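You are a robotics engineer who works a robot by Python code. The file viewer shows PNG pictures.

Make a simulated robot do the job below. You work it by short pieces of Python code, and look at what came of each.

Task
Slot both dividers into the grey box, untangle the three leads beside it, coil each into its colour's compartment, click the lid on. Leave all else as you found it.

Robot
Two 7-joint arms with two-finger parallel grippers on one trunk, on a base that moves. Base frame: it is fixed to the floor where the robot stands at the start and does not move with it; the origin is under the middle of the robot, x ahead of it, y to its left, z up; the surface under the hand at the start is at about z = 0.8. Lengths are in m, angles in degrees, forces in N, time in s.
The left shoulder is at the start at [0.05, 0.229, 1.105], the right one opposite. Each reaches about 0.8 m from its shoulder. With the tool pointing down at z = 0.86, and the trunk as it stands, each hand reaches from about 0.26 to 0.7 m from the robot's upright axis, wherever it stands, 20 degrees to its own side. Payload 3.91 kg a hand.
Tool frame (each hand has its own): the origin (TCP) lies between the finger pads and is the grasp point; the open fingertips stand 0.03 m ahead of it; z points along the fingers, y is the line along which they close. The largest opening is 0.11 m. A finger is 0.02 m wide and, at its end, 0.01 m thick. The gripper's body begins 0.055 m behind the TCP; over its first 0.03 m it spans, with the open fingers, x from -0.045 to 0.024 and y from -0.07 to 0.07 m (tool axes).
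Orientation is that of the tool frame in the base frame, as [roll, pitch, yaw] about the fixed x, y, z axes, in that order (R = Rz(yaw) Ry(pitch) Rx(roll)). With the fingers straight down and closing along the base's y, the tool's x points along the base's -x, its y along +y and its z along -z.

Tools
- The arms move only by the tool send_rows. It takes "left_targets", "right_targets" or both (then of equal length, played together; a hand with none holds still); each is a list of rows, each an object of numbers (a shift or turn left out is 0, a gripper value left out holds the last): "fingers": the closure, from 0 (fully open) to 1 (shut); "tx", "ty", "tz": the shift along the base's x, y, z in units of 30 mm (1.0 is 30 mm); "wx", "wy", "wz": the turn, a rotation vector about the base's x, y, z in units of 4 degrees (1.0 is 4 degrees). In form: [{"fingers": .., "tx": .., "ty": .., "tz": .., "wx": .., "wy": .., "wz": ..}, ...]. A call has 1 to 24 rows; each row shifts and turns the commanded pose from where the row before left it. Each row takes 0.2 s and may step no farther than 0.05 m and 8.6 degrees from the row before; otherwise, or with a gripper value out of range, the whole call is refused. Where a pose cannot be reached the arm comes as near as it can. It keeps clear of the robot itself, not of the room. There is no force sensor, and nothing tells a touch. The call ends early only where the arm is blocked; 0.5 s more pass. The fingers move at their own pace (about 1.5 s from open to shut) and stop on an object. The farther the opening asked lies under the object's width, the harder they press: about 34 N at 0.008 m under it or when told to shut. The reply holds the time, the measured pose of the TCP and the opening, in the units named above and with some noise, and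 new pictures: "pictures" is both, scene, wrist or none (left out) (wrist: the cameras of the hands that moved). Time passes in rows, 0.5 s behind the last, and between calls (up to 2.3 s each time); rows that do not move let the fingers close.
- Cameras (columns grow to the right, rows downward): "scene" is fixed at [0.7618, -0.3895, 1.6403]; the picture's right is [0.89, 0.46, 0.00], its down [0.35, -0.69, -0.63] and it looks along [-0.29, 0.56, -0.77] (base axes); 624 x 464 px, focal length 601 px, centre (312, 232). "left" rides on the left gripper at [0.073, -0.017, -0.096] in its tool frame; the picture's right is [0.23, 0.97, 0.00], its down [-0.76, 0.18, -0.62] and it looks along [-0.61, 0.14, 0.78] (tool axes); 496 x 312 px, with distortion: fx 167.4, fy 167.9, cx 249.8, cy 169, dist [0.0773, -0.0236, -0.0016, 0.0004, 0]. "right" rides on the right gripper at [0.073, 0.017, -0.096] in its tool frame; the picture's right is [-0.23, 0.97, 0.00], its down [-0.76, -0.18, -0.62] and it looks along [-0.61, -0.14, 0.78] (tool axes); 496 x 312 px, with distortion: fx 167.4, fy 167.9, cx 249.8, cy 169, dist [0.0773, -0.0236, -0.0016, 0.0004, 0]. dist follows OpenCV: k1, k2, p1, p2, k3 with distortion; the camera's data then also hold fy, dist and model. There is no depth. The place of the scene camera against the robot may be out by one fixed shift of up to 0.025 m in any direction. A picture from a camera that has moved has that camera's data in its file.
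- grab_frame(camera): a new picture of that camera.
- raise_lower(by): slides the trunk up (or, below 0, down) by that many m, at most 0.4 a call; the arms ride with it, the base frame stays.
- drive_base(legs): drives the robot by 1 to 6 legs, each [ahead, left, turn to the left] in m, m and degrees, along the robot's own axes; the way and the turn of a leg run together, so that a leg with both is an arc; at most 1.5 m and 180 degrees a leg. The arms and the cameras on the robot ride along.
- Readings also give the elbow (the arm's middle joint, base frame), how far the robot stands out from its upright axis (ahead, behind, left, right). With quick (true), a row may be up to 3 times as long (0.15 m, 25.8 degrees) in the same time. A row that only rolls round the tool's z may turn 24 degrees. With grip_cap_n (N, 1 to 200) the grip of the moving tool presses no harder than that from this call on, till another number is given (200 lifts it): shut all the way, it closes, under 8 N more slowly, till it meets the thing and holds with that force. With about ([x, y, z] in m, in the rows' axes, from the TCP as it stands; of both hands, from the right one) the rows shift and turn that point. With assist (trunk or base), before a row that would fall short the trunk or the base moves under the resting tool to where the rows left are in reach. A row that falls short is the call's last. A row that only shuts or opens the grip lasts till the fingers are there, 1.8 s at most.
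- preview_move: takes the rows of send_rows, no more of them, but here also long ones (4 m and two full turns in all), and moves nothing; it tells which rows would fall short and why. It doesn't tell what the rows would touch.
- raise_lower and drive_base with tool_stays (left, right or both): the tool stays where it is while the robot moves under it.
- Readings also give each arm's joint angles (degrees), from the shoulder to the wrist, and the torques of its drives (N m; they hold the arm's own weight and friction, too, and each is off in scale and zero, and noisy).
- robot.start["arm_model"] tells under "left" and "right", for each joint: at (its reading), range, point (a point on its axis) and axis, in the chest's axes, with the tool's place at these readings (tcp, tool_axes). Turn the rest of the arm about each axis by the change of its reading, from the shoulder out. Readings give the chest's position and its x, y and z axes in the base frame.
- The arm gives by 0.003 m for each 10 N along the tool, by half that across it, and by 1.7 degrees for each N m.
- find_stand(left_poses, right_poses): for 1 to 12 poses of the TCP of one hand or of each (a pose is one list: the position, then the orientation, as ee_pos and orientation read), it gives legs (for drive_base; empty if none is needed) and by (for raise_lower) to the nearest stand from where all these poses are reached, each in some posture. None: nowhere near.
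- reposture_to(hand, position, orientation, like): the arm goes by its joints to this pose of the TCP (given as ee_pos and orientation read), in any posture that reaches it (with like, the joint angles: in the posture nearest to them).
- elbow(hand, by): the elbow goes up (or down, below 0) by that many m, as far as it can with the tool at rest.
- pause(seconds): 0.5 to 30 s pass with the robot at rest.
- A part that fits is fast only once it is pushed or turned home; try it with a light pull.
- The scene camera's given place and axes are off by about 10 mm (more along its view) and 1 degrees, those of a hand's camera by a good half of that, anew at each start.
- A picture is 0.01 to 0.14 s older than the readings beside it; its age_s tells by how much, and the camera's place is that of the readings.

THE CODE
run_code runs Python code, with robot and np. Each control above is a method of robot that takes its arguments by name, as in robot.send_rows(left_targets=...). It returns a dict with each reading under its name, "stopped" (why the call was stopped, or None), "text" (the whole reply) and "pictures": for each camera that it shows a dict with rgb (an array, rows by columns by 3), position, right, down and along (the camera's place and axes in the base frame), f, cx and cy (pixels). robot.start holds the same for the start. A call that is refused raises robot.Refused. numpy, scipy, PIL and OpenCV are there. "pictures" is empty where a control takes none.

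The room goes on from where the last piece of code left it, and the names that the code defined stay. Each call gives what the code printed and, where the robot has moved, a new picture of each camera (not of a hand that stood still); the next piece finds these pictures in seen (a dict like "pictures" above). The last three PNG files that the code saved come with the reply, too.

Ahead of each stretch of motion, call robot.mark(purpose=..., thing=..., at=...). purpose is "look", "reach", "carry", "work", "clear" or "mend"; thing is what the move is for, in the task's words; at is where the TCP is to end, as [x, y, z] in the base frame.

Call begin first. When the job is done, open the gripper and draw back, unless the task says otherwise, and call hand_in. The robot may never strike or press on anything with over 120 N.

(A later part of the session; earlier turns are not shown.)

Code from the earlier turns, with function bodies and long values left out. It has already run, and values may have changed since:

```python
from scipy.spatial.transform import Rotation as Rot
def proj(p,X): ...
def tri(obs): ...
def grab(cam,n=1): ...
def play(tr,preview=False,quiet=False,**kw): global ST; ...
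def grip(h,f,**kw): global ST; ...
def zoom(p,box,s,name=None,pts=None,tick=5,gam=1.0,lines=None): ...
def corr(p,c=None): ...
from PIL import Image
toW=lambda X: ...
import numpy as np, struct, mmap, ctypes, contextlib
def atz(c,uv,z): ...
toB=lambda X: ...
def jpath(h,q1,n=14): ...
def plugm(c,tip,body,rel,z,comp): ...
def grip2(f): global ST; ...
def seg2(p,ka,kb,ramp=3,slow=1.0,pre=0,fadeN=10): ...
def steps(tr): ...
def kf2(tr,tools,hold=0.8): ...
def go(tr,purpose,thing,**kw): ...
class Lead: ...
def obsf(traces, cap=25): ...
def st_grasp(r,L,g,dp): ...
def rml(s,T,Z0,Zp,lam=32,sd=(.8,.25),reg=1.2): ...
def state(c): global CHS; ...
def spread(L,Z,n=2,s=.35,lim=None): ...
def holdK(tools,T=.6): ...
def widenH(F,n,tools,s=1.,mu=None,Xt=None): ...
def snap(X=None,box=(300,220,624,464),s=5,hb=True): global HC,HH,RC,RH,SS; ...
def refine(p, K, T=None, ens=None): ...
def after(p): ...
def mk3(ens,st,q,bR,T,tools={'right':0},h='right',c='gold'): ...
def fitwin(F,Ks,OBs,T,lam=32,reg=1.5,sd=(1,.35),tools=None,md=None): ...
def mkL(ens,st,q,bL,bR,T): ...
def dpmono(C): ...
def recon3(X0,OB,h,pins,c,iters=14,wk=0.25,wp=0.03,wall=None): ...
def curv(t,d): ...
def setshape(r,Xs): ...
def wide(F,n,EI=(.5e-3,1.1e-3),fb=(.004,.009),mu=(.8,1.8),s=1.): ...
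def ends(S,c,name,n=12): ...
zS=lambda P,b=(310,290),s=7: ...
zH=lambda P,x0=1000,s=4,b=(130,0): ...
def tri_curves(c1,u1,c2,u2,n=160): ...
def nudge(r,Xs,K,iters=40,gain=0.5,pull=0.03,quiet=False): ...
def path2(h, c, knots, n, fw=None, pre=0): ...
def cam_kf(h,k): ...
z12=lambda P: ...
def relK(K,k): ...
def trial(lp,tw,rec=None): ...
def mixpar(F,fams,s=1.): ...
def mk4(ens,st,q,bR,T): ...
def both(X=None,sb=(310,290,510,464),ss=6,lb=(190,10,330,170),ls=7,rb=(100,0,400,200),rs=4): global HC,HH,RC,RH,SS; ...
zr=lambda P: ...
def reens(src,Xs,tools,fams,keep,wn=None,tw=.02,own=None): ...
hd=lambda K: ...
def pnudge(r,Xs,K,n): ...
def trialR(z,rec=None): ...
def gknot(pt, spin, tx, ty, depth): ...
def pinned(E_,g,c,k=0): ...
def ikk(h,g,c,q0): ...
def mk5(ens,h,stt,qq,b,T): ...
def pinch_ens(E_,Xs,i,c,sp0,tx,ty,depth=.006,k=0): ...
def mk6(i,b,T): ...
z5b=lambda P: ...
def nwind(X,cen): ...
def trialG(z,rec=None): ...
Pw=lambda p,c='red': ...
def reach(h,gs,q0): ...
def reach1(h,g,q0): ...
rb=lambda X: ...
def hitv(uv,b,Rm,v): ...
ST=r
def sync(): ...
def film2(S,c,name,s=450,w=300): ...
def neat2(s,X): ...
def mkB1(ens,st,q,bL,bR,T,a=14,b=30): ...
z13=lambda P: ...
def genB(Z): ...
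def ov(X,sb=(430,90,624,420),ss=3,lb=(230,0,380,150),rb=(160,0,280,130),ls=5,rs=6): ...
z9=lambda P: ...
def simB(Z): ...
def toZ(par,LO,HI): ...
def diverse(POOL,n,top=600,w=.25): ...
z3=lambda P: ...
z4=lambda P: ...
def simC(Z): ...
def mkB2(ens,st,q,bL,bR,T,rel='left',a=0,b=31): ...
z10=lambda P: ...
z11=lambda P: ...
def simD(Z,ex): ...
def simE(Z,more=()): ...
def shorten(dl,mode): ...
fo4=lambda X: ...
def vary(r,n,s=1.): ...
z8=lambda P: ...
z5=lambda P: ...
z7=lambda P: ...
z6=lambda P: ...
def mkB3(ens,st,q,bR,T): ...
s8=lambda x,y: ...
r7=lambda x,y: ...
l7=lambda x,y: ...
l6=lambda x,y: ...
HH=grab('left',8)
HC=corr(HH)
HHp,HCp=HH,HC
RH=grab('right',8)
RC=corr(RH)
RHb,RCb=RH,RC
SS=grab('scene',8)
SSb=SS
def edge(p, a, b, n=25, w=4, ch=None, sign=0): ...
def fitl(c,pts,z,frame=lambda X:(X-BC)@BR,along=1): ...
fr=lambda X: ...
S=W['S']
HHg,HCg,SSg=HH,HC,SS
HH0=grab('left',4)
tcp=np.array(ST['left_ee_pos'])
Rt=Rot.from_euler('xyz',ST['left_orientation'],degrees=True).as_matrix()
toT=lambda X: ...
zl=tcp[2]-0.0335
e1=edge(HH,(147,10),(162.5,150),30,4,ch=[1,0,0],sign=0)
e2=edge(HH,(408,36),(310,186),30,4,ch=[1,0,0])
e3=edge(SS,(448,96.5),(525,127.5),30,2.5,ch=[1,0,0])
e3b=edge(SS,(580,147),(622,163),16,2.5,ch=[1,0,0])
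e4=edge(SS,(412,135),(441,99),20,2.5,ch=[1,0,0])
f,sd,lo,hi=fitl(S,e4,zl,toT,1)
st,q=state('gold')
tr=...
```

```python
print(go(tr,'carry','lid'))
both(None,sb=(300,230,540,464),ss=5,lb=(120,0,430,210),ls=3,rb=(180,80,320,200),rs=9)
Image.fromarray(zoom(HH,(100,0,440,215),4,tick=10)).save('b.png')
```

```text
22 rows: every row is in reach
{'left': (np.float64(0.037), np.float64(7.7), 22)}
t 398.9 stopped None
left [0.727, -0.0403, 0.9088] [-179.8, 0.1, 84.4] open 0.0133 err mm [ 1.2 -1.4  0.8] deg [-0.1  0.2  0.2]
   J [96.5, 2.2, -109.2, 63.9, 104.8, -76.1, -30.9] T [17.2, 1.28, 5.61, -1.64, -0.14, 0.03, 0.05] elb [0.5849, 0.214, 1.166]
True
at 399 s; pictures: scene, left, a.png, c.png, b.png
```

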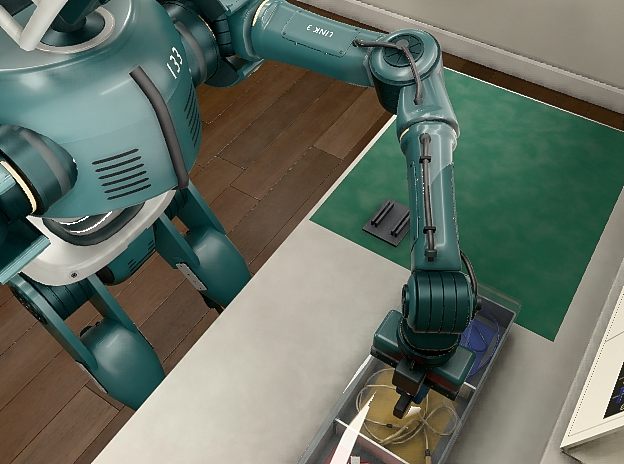

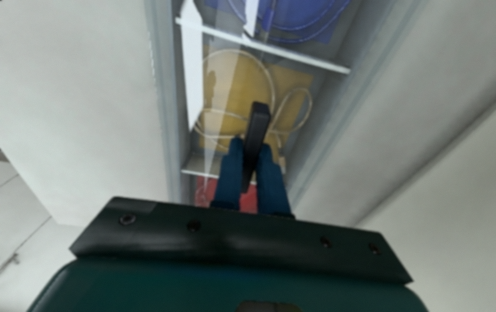

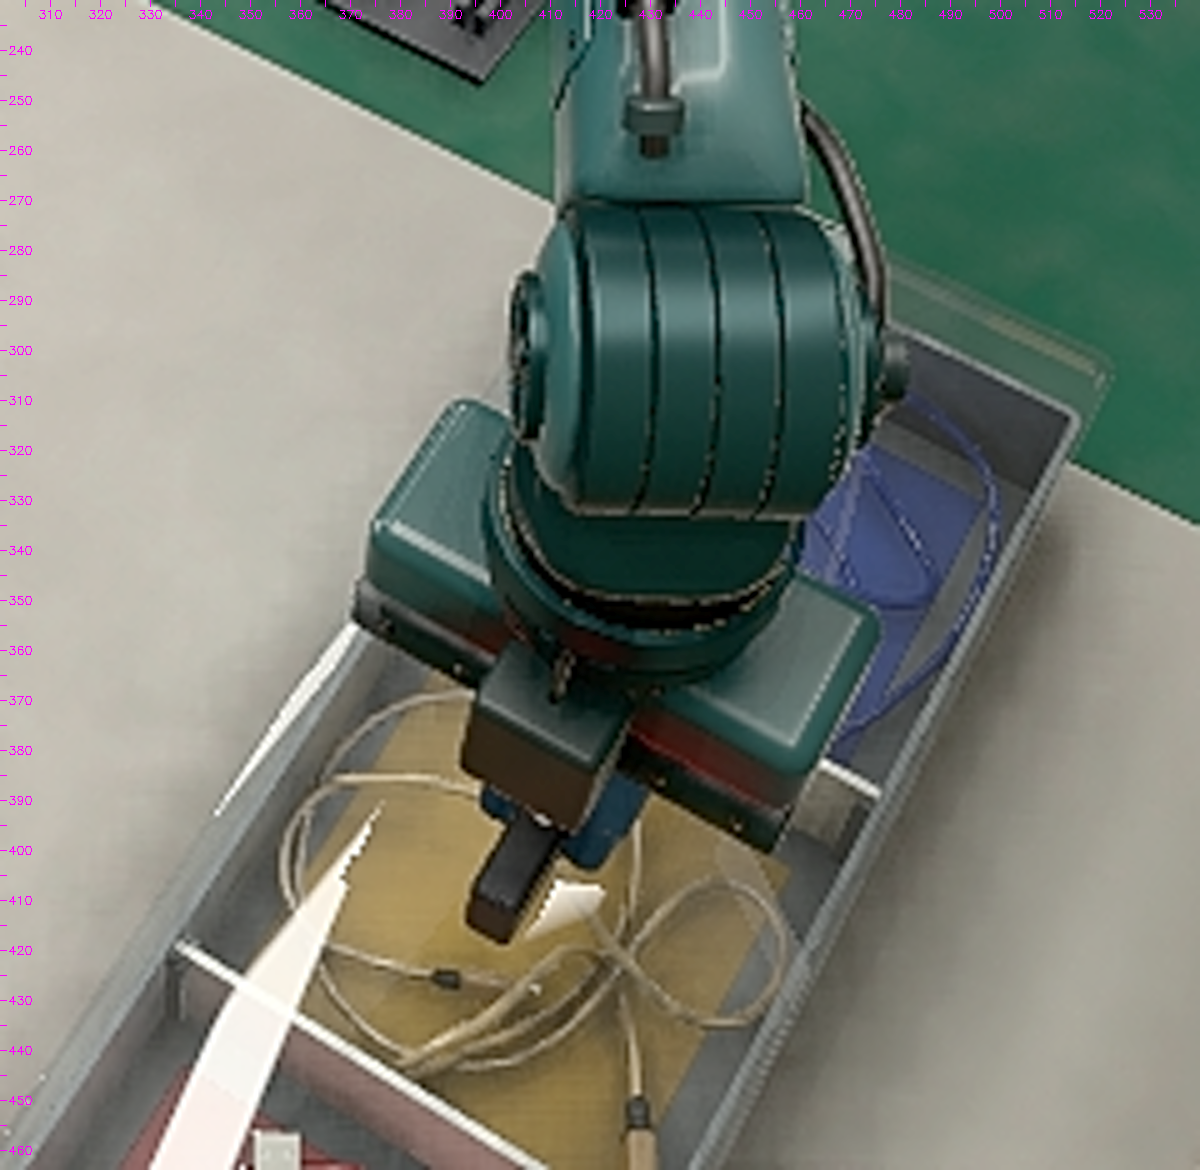

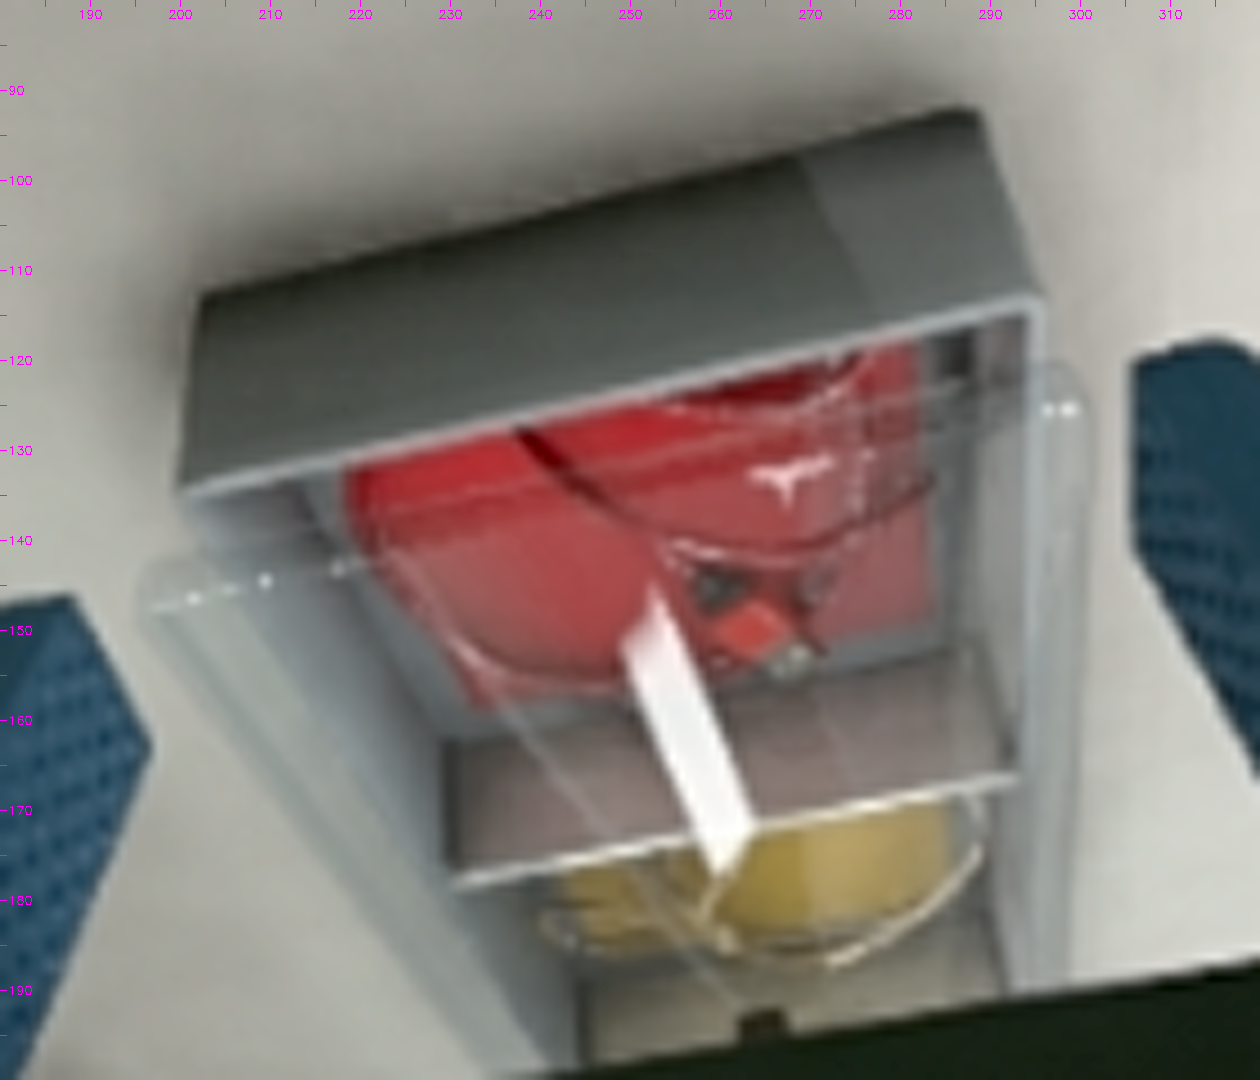

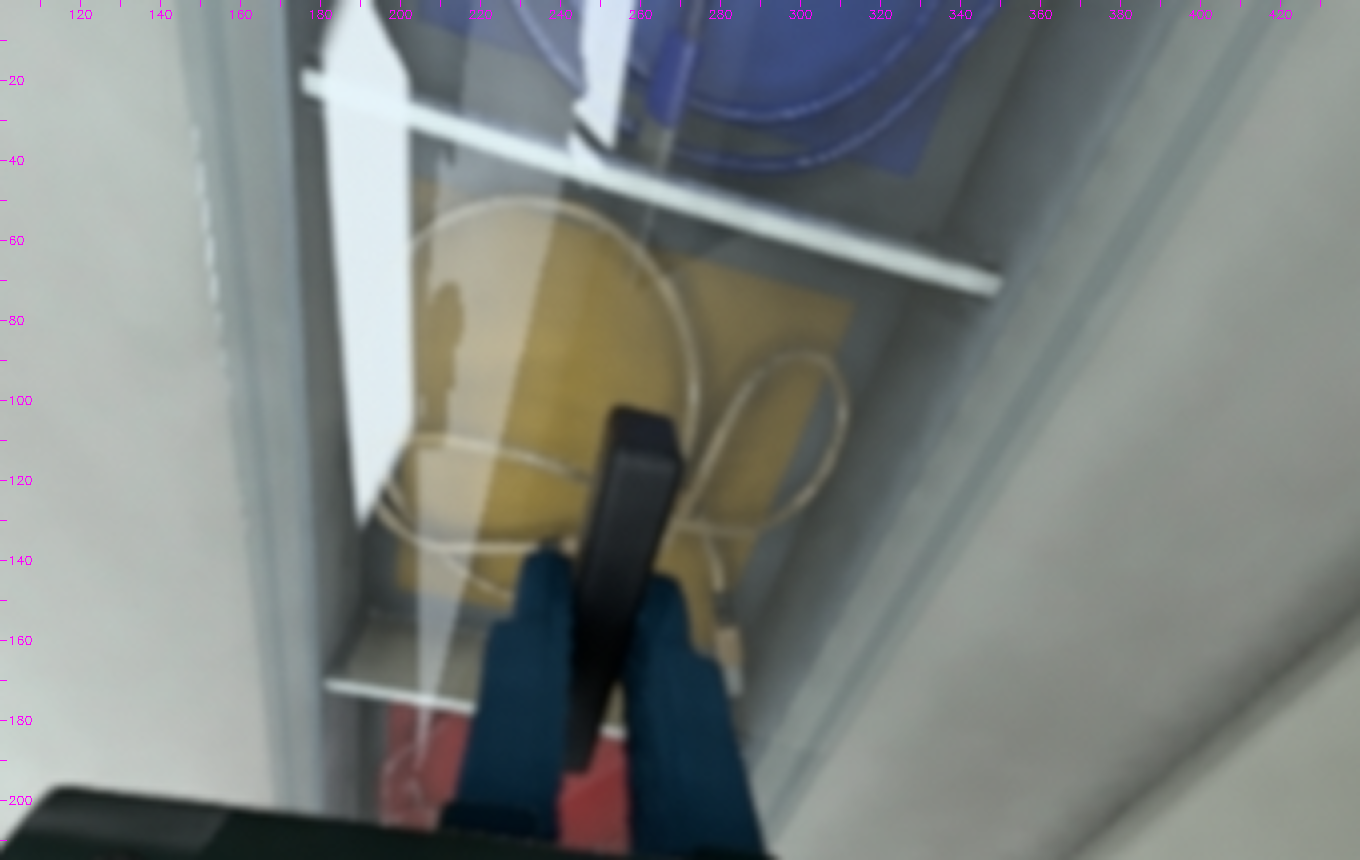

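```python
HH1,HC1,RH1,RC1,SS1=HH,HC,RH,RC,SS
tcp=np.array(ST['left_ee_pos']); print('tcp',toB(tcp).round(4))
for dz in (0.0335,0.036):
    zl=tcp[2]-dz; print('dz',dz)
    for uv in [(195.3,147.8),(301,125)]: print(' right lid top',toB(atz(RC,uv,zl)).round(4))
    for uv in [(196,142.5),(299.8,120.3)]: print(' right lid skirt',toB(atz(RC,uv,zl-0.009)).round(4))
    print(' scene lid corner',toB(atz(S,(522.7,303),zl)).round(4))
# rim edges: right camera (earlier, clear picture) and scene
print('rim, right cam')
for nm,a,b,al in [('end',(204,133.2),(291,113.3),0),('front',(295.8,118),(293.5,185),1),('back',(203,139),(238,192),1)]:
    e=edge(RHb,a,b,30,1.5); f,sd,lo,hi=fitl(RCb,e,0.847,toB,al); print(' ',nm,'%.4f slope %.2f sd %.4f %.3f..%.3f'%(f[1],np.degrees(f[0]),sd,lo,hi))
print('rim, scene')
for nm,a,b,al in [('end',(433,272),(513,311.5),0),('front',(424,277.5),(306,460),1),('back',(511,325),(444,458),1)]:
    e=edge(SSb,a,b,40,1.5); f,sd,lo,hi=fitl(S,e,0.847,toB,al); print(' ',nm,'%.4f slope %.2f sd %.4f %.3f..%.3f'%(f[1],np.degrees(f[0]),sd,lo,hi))
def rect(hu,hv,z,c=(0,0),yaw=0,n=30):
    t=np.linspace(-1,1,n); P=np.vstack([np.c_[t*hu,-hv+0*t],np.c_[hu+0*t,t*hv],np.c_[-t*hu,hv+0*t],np.c_[-hu+0*t,-t*hv]]); a=np.radians(yaw); P=P@np.array([[np.cos(a),np.sin(a)],[-np.sin(a),np.cos(a)]])+c
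    return toW(np.c_[P,np.full(len(P),z)])
Ls=[rect(0.0715,0.211,0.847),rect(0.0745,0.214,tcp[2]-0.035)]
Image.fromarray(zoom(RH,(185,100,310,200),10,lines=[proj(RC,l) for l in Ls])).save('c.png')
Image.fromarray(zoom(SS,(295,270,535,464),6,lines=[proj(S,l) for l in Ls])).save('a.png')
Image.fromarray(zoom(HH,(120,0,440,215),5,tick=10,lines=[proj(HC,l) for l in Ls])).save('b.png')
```

```text
tcp [ 0.0003 -0.0003  0.9088]
dz 0.0335
 right lid top [ 0.0734 -0.2128  0.8753]
 right lid top [-0.0735 -0.2128  0.8753]
 right lid skirt [ 0.0728 -0.2138  0.8663]
 right lid skirt [-0.074  -0.2126  0.8663]
 scene lid corner [0.0732 0.213  0.8753]
dz 0.036
 right lid top [ 0.075  -0.2103  0.8728]
 right lid top [-0.0741 -0.2103  0.8728]
 right lid skirt [ 0.0742 -0.2115  0.8638]
 right lid skirt [-0.0747 -0.2103  0.8638]
 scene lid corner [0.0732 0.2149 0.8728]
rim, right cam
  end -0.2109 slope -0.02 sd 0.0001 -0.067..0.064
  front -0.0715 slope -0.13 sd 0.0009 -0.201..0.008
  back 0.0713 slope 0.40 sd 0.0025 -0.201..-0.001
rim, scene
  end 0.2106 slope -0.07 sd 0.0001 -0.065..0.066
  front -0.0701 slope 0.06 sd 0.0000 -0.137..0.195
  back 0.0721 slope 0.12 sd 0.0001 -0.041..0.189
at 399 s; pictures: c.png, a.png, b.png
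```

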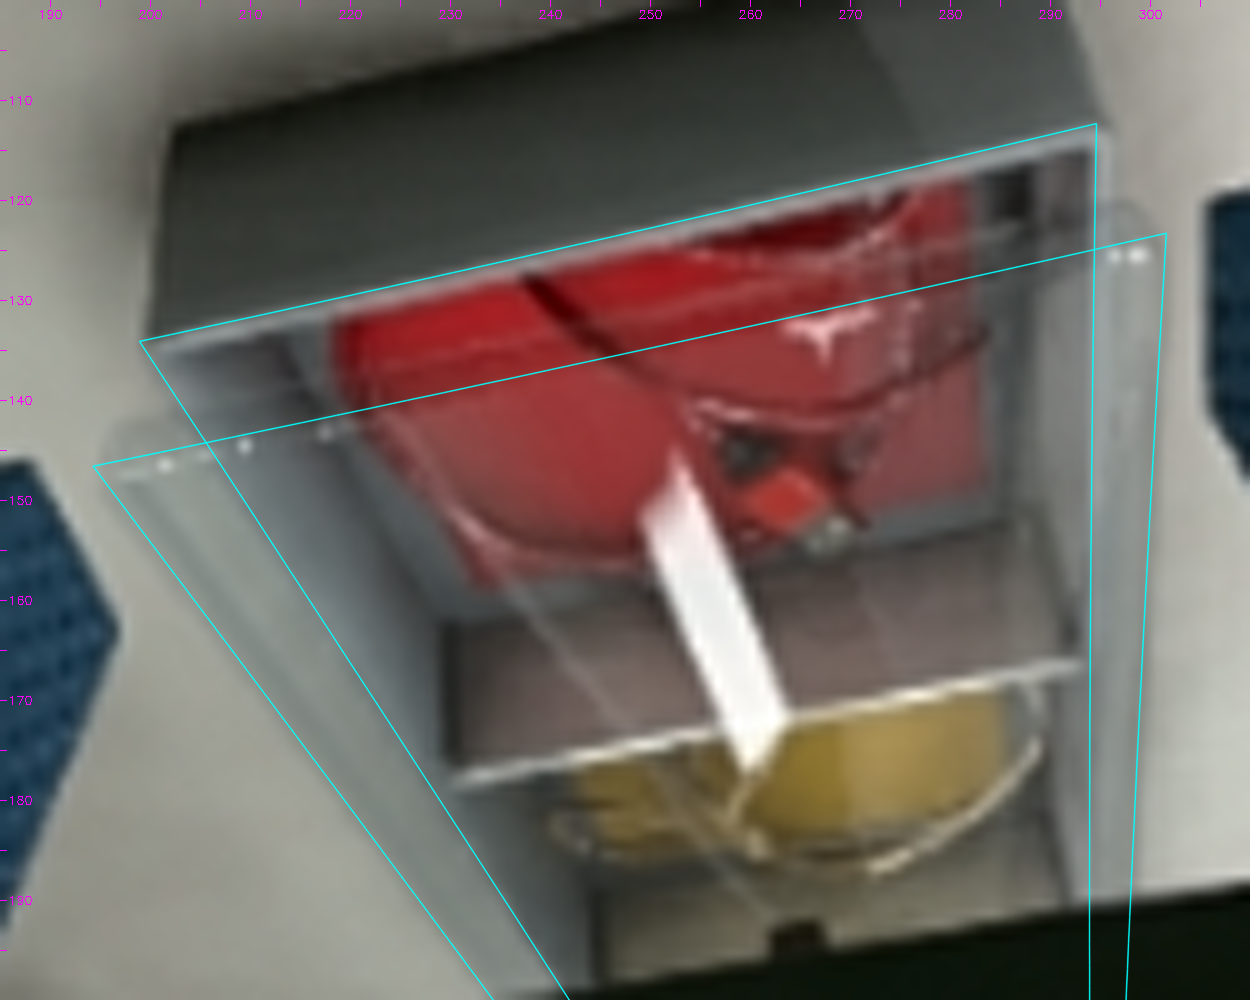

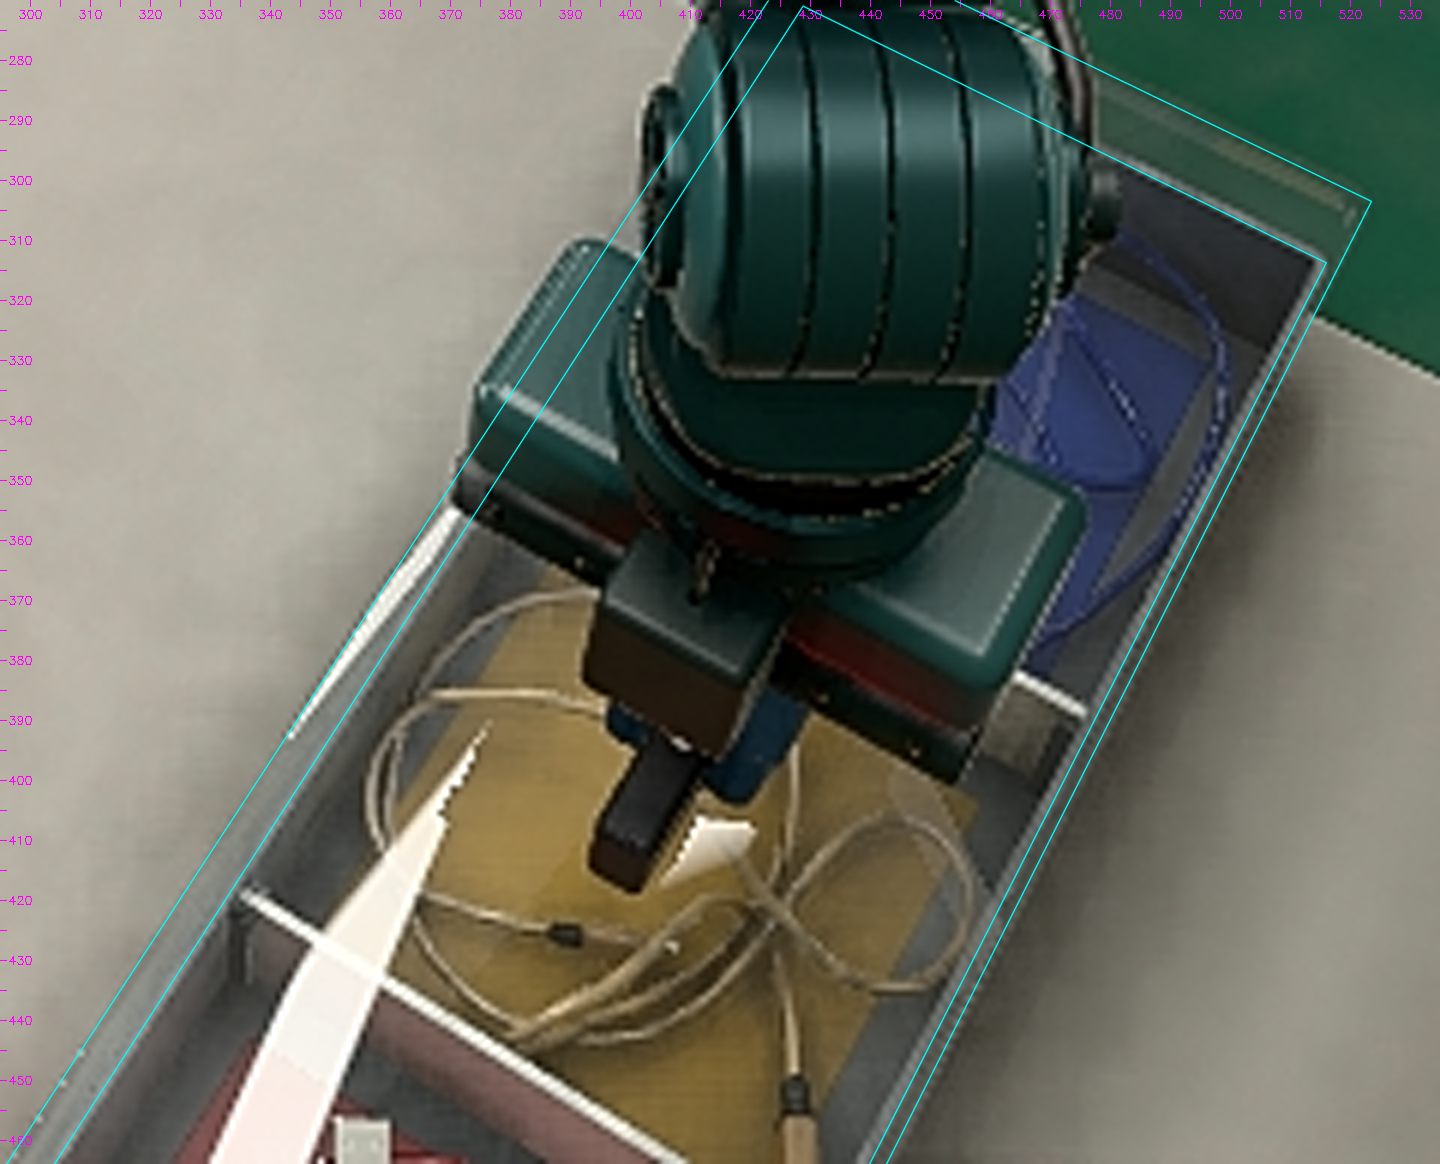

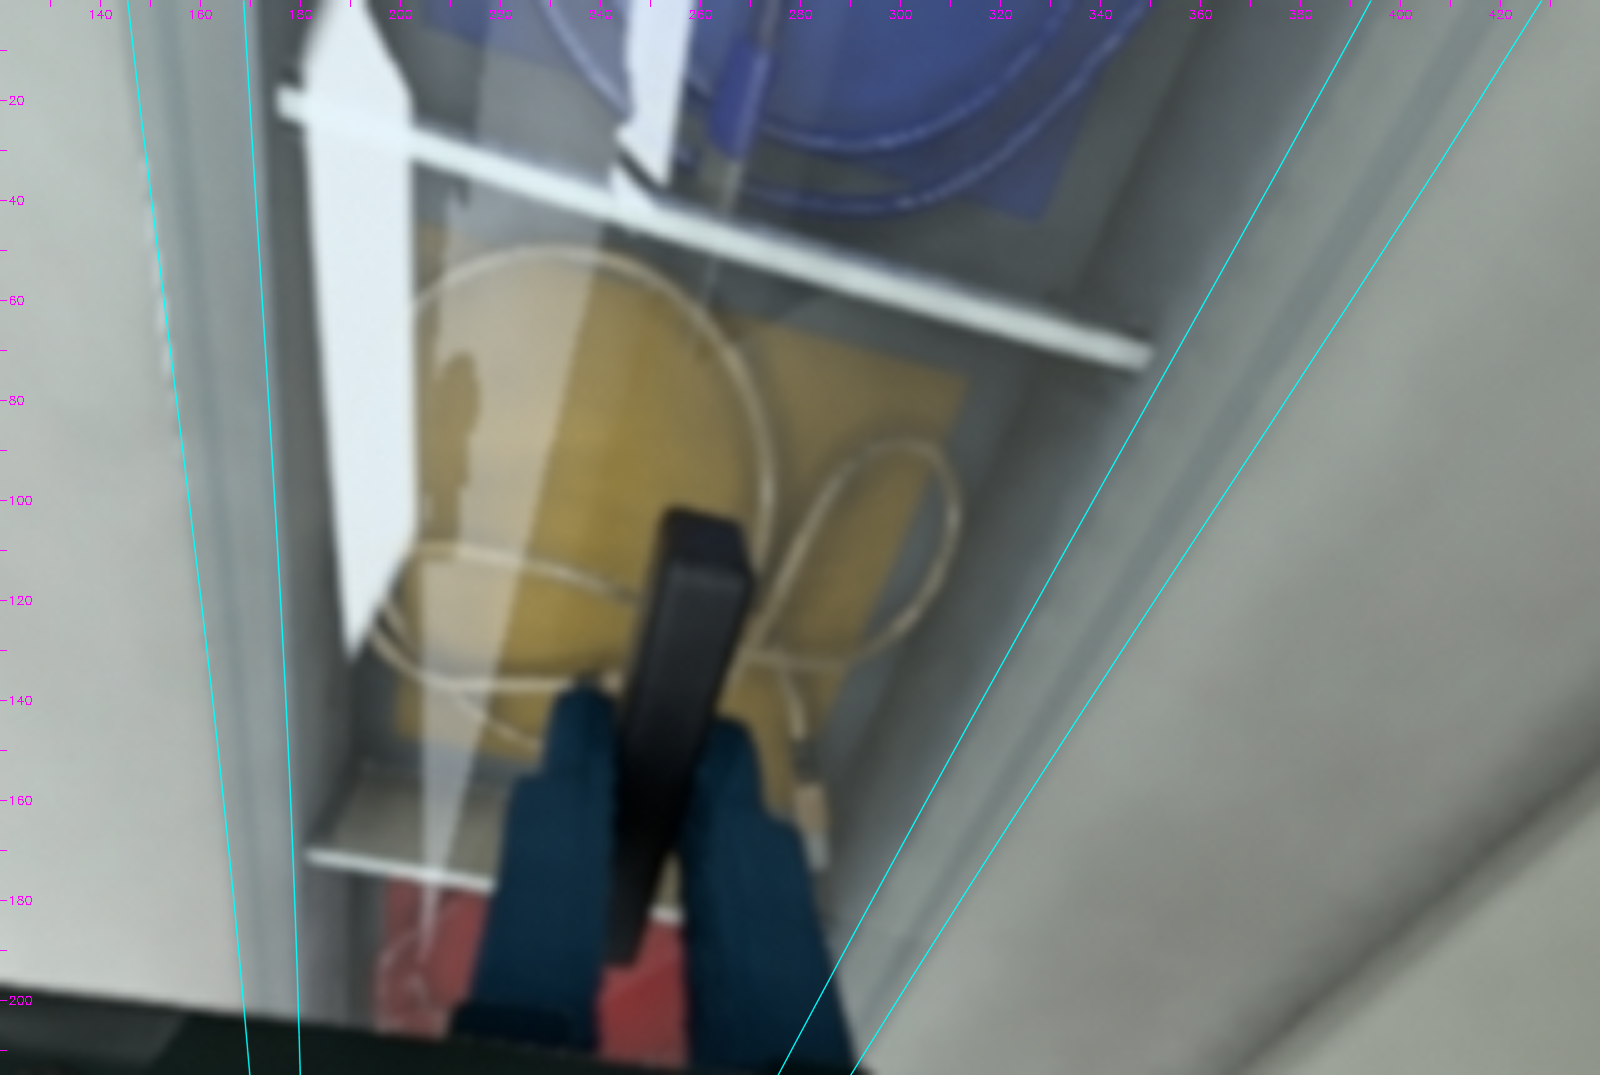

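```python
tr=path2('left','gold',[[-0.001,0.0006,0.900,-96.05,0,0],[-0.001,0.0003,0.8940,-96.15,0,0]],4)
print(go(tr,'carry','lid'))
def lidpics():
    global SS,HH,HC,RH,RC
    SS=grab('scene',5); HH=grab('left',3); HC=corr(HH); RH=grab('right',5); RC=corr(RH)
    Image.fromarray(zoom(RH,(185,85,310,175),11)).save('c.png')
    Image.fromarray(np.hstack([zoom(SS,(470,280,535,345),12),zoom(SS,(295,399,360,464),12)])).save('a.png')
    Image.fromarray(zoom(HH,(120,0,440,215),4,tick=10)).save('b.png')
    print('tcp',toB(np.array(ST['left_ee_pos'])).round(4))
lidpics()
```

```text
4 rows: every row is in reach
{'left': (np.float64(0.006), np.float64(0.2), 4)}
t 400.0 stopped None
left [0.7279, -0.0413, 0.8949] [-179.8, 0.2, 84.0] open 0.0133 err mm [ 2.2 -1.7  0.9] deg [-0.2  0.2  0.1]
   J [94.9, 1.8, -109.6, 63.1, 103.7, -75.0, -31.4] T [16.75, 0.13, 5.61, -1.42, -0.1, 0.0, 0.05] elb [0.5878, 0.2162, 1.1595]
True
tcp [ 0.0013 -0.0012  0.8949]
at 400 s; pictures: scene, left, c.png, a.png, b.png
```

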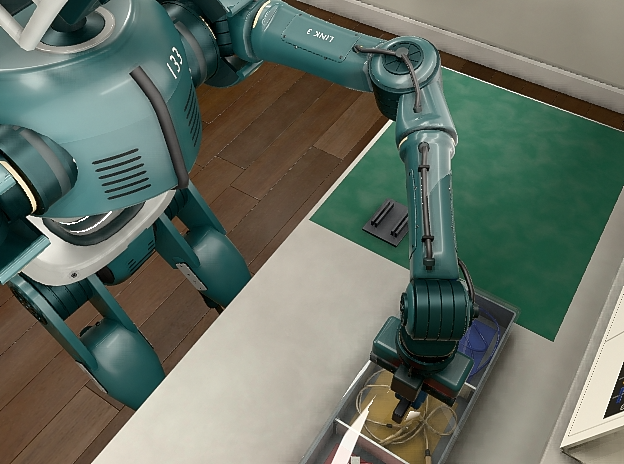

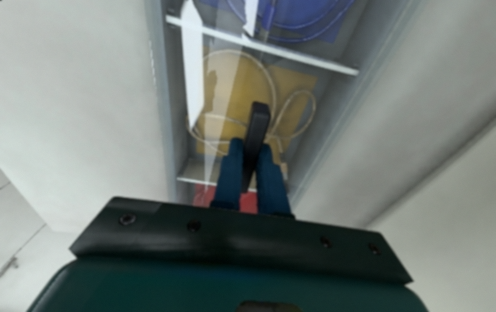

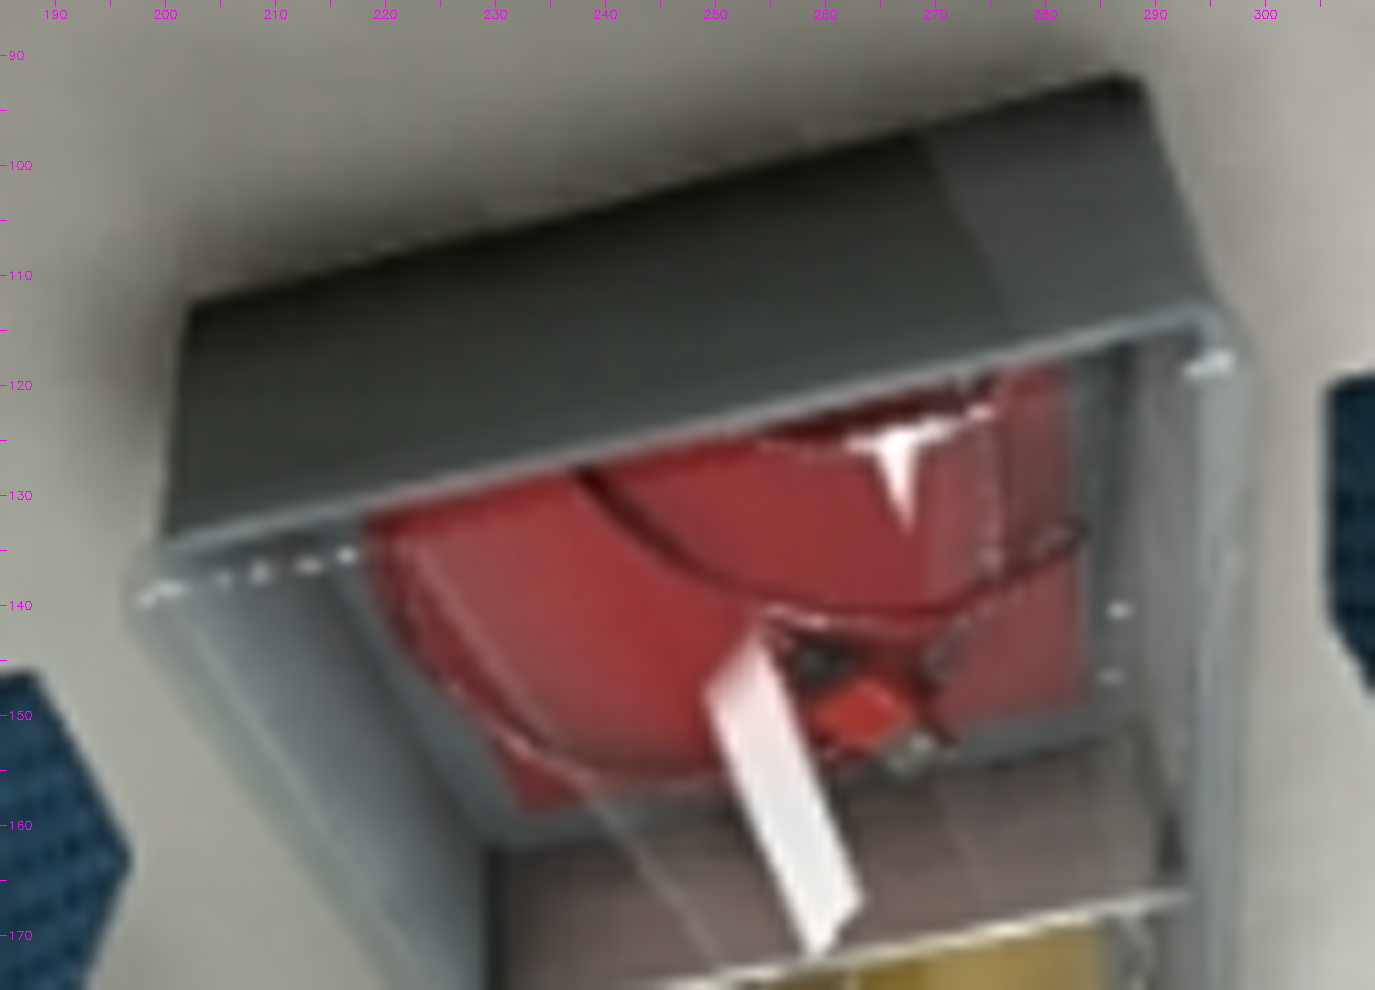

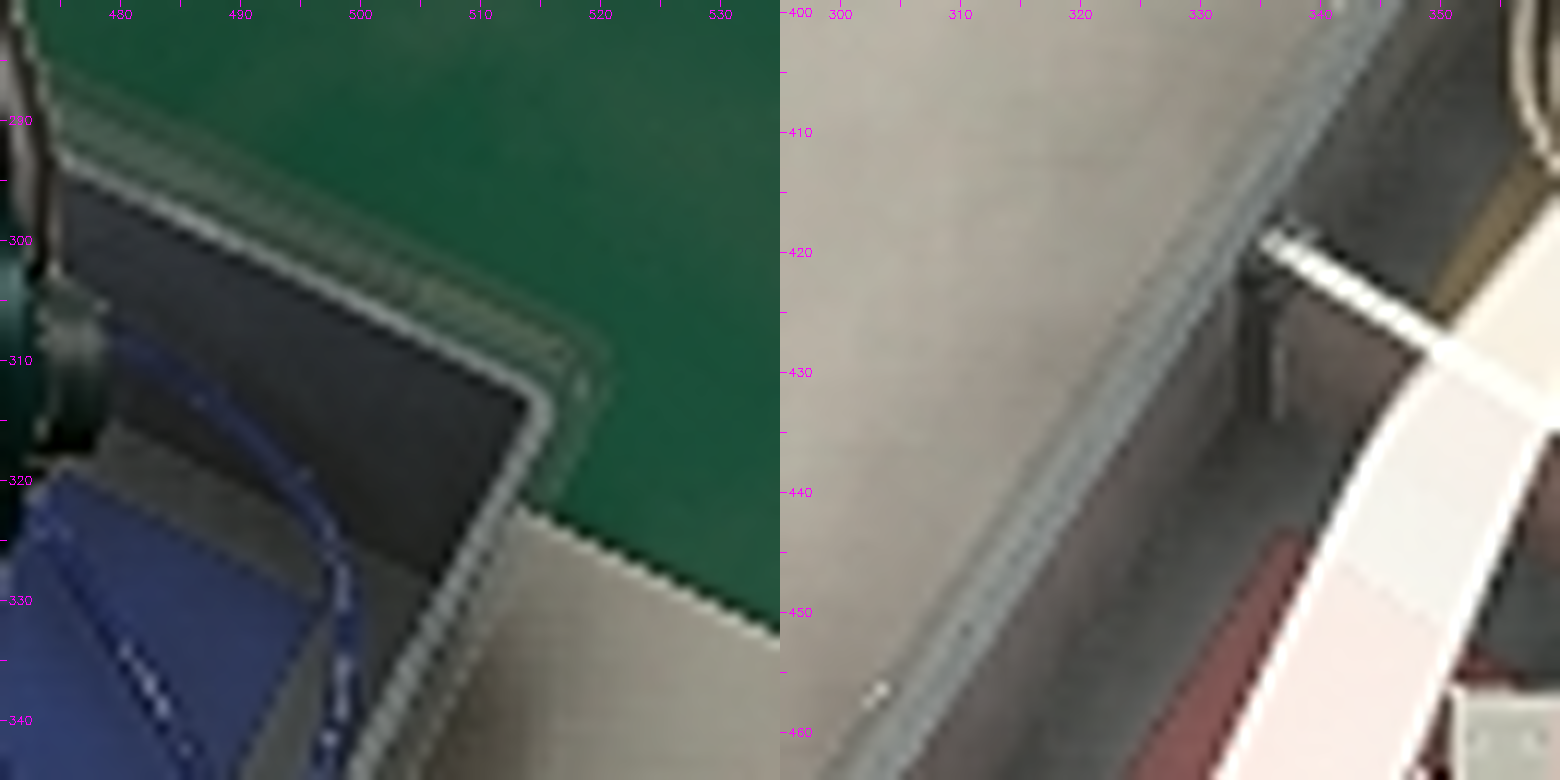

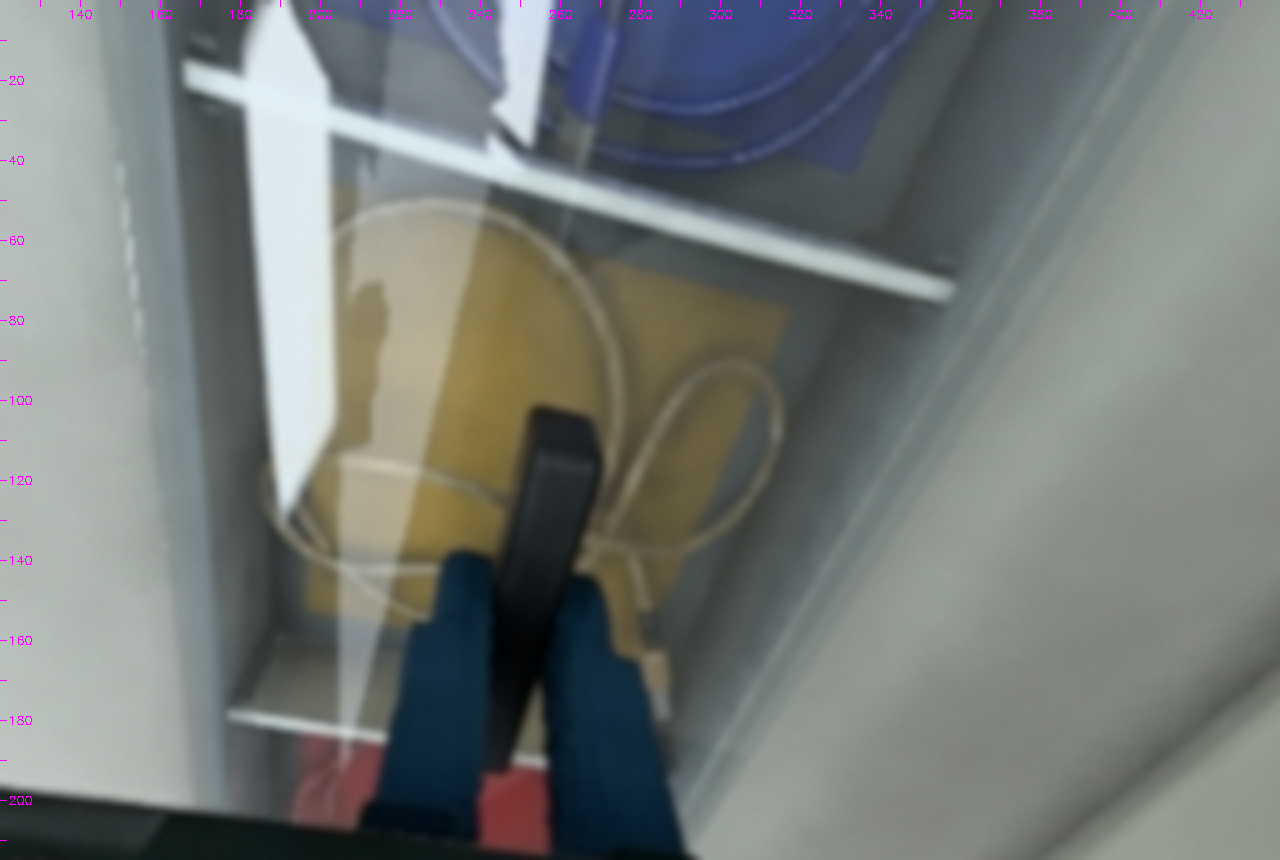

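```python
tcp=np.array(ST['left_ee_pos'])
for dz in (0.0335,0.036):
    zl=tcp[2]-dz; print('dz',dz)
    for uv in [(196.3,139.6),(298.8,117.2)]: print(' right lid top',toB(atz(RC,uv,zl)).round(4))
    print(' scene lid corner',toB(atz(S,(521.3,309.5),zl)).round(4))
    for uv in [(303.2,456.5)]: print(' scene glint front',toB(atz(S,uv,zl)).round(4))
print('box corner scene',toB(atz(S,(516.2,313.3),0.847)).round(4))
for uv in [(199.6,134.3),(295.6,112.3)]: print(' right rim',toB(atz(RC,uv,0.847)).round(4))
# left camera: divider ends give the box axis, lid edges the lid axis
for a,b in [((166,18.5),(358.5,73)),]:
    A,B=toB(atz(HC,a,0.844)),toB(atz(HC,b,0.844)); print('divider',A.round(4),B.round(4),((A+B)/2).round(4))
for uv in [(146,10),(149.5,45),(155.3,90),(168,195),(417,14),(360,103),(297,204)]: print('lid edge left cam',toB(atz(HC,uv,tcp[2]-0.0345)).round(4))
```

```text
dz 0.0335
 right lid top [ 0.0724 -0.2145  0.8614]
 right lid top [-0.0738 -0.2137  0.8614]
 scene lid corner [0.0755 0.2117 0.8614]
 scene glint front [-0.0746 -0.1398  0.8614]
dz 0.036
 right lid top [ 0.0738 -0.2123  0.8589]
 right lid top [-0.0745 -0.2115  0.8589]
 scene lid corner [0.0755 0.2135 0.8589]
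 scene glint front [-0.0751 -0.1391  0.8589]
box corner scene [0.0715 0.2119 0.847 ]
 right rim [ 0.0706 -0.2103  0.847 ]
 right rim [-0.0729 -0.2106  0.847 ]
divider [-0.0665  0.0709  0.844 ] [0.0712 0.0714 0.844 ] [0.0024 0.0711 0.844 ]
lid edge left cam [-0.0709  0.0727  0.8604]
lid edge left cam [-0.0714  0.0571  0.8604]
lid edge left cam [-0.0716  0.0316  0.8604]
lid edge left cam [-0.0714 -0.0795  0.8604]
lid edge left cam [0.0751 0.1039 0.8604]
lid edge left cam [0.0749 0.0555 0.8604]
lid edge left cam [ 0.0759 -0.0628  0.8604]
at 400 s; pictures: none, as the robot has not moved
```

```python
T_free=np.array(ST['left_joint torques'] if 'left_joint torques' in ST else [0]*7); print([k for k in ST if k.startswith('left')])
tr=path2('left','gold',[[-0.0014,0.0009,0.8895,-96.15,0,0],[-0.0015,0.001,0.883,-96.15,0,0],[-0.0015,0.001,0.8765,-96.15,0,0]],8)
print(go(tr,'work','lid'))
lidpics()
```

```text
['left_ee_pos', 'left_orientation', 'left_opening', 'left_joint angles', 'left_joint torques', 'left_elbow', "left joints allow a turn about the tool's z of"]
8 rows: every row is in reach
{'left': (np.float64(0.004), np.float64(0.0), 8)}
t 401.7 stopped None
left [0.7251, -0.0408, 0.8874] [179.8, 0.1, 84.0] open 0.0133 err mm [-0.2 -2.  10.9] deg [-0.1 -0.2  0.2]
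   J [93.9, 1.6, -109.7, 62.7, 102.8, -74.6, -31.2] T [8.66, 0.0, 0.76, -0.7, -0.26, 0.14, 0.05] elb [0.5838, 0.2142, 1.1537]
True
tcp [-0.0015 -0.001   0.8874]
at 402 s; pictures: scene, left, c.png, a.png, b.png
```

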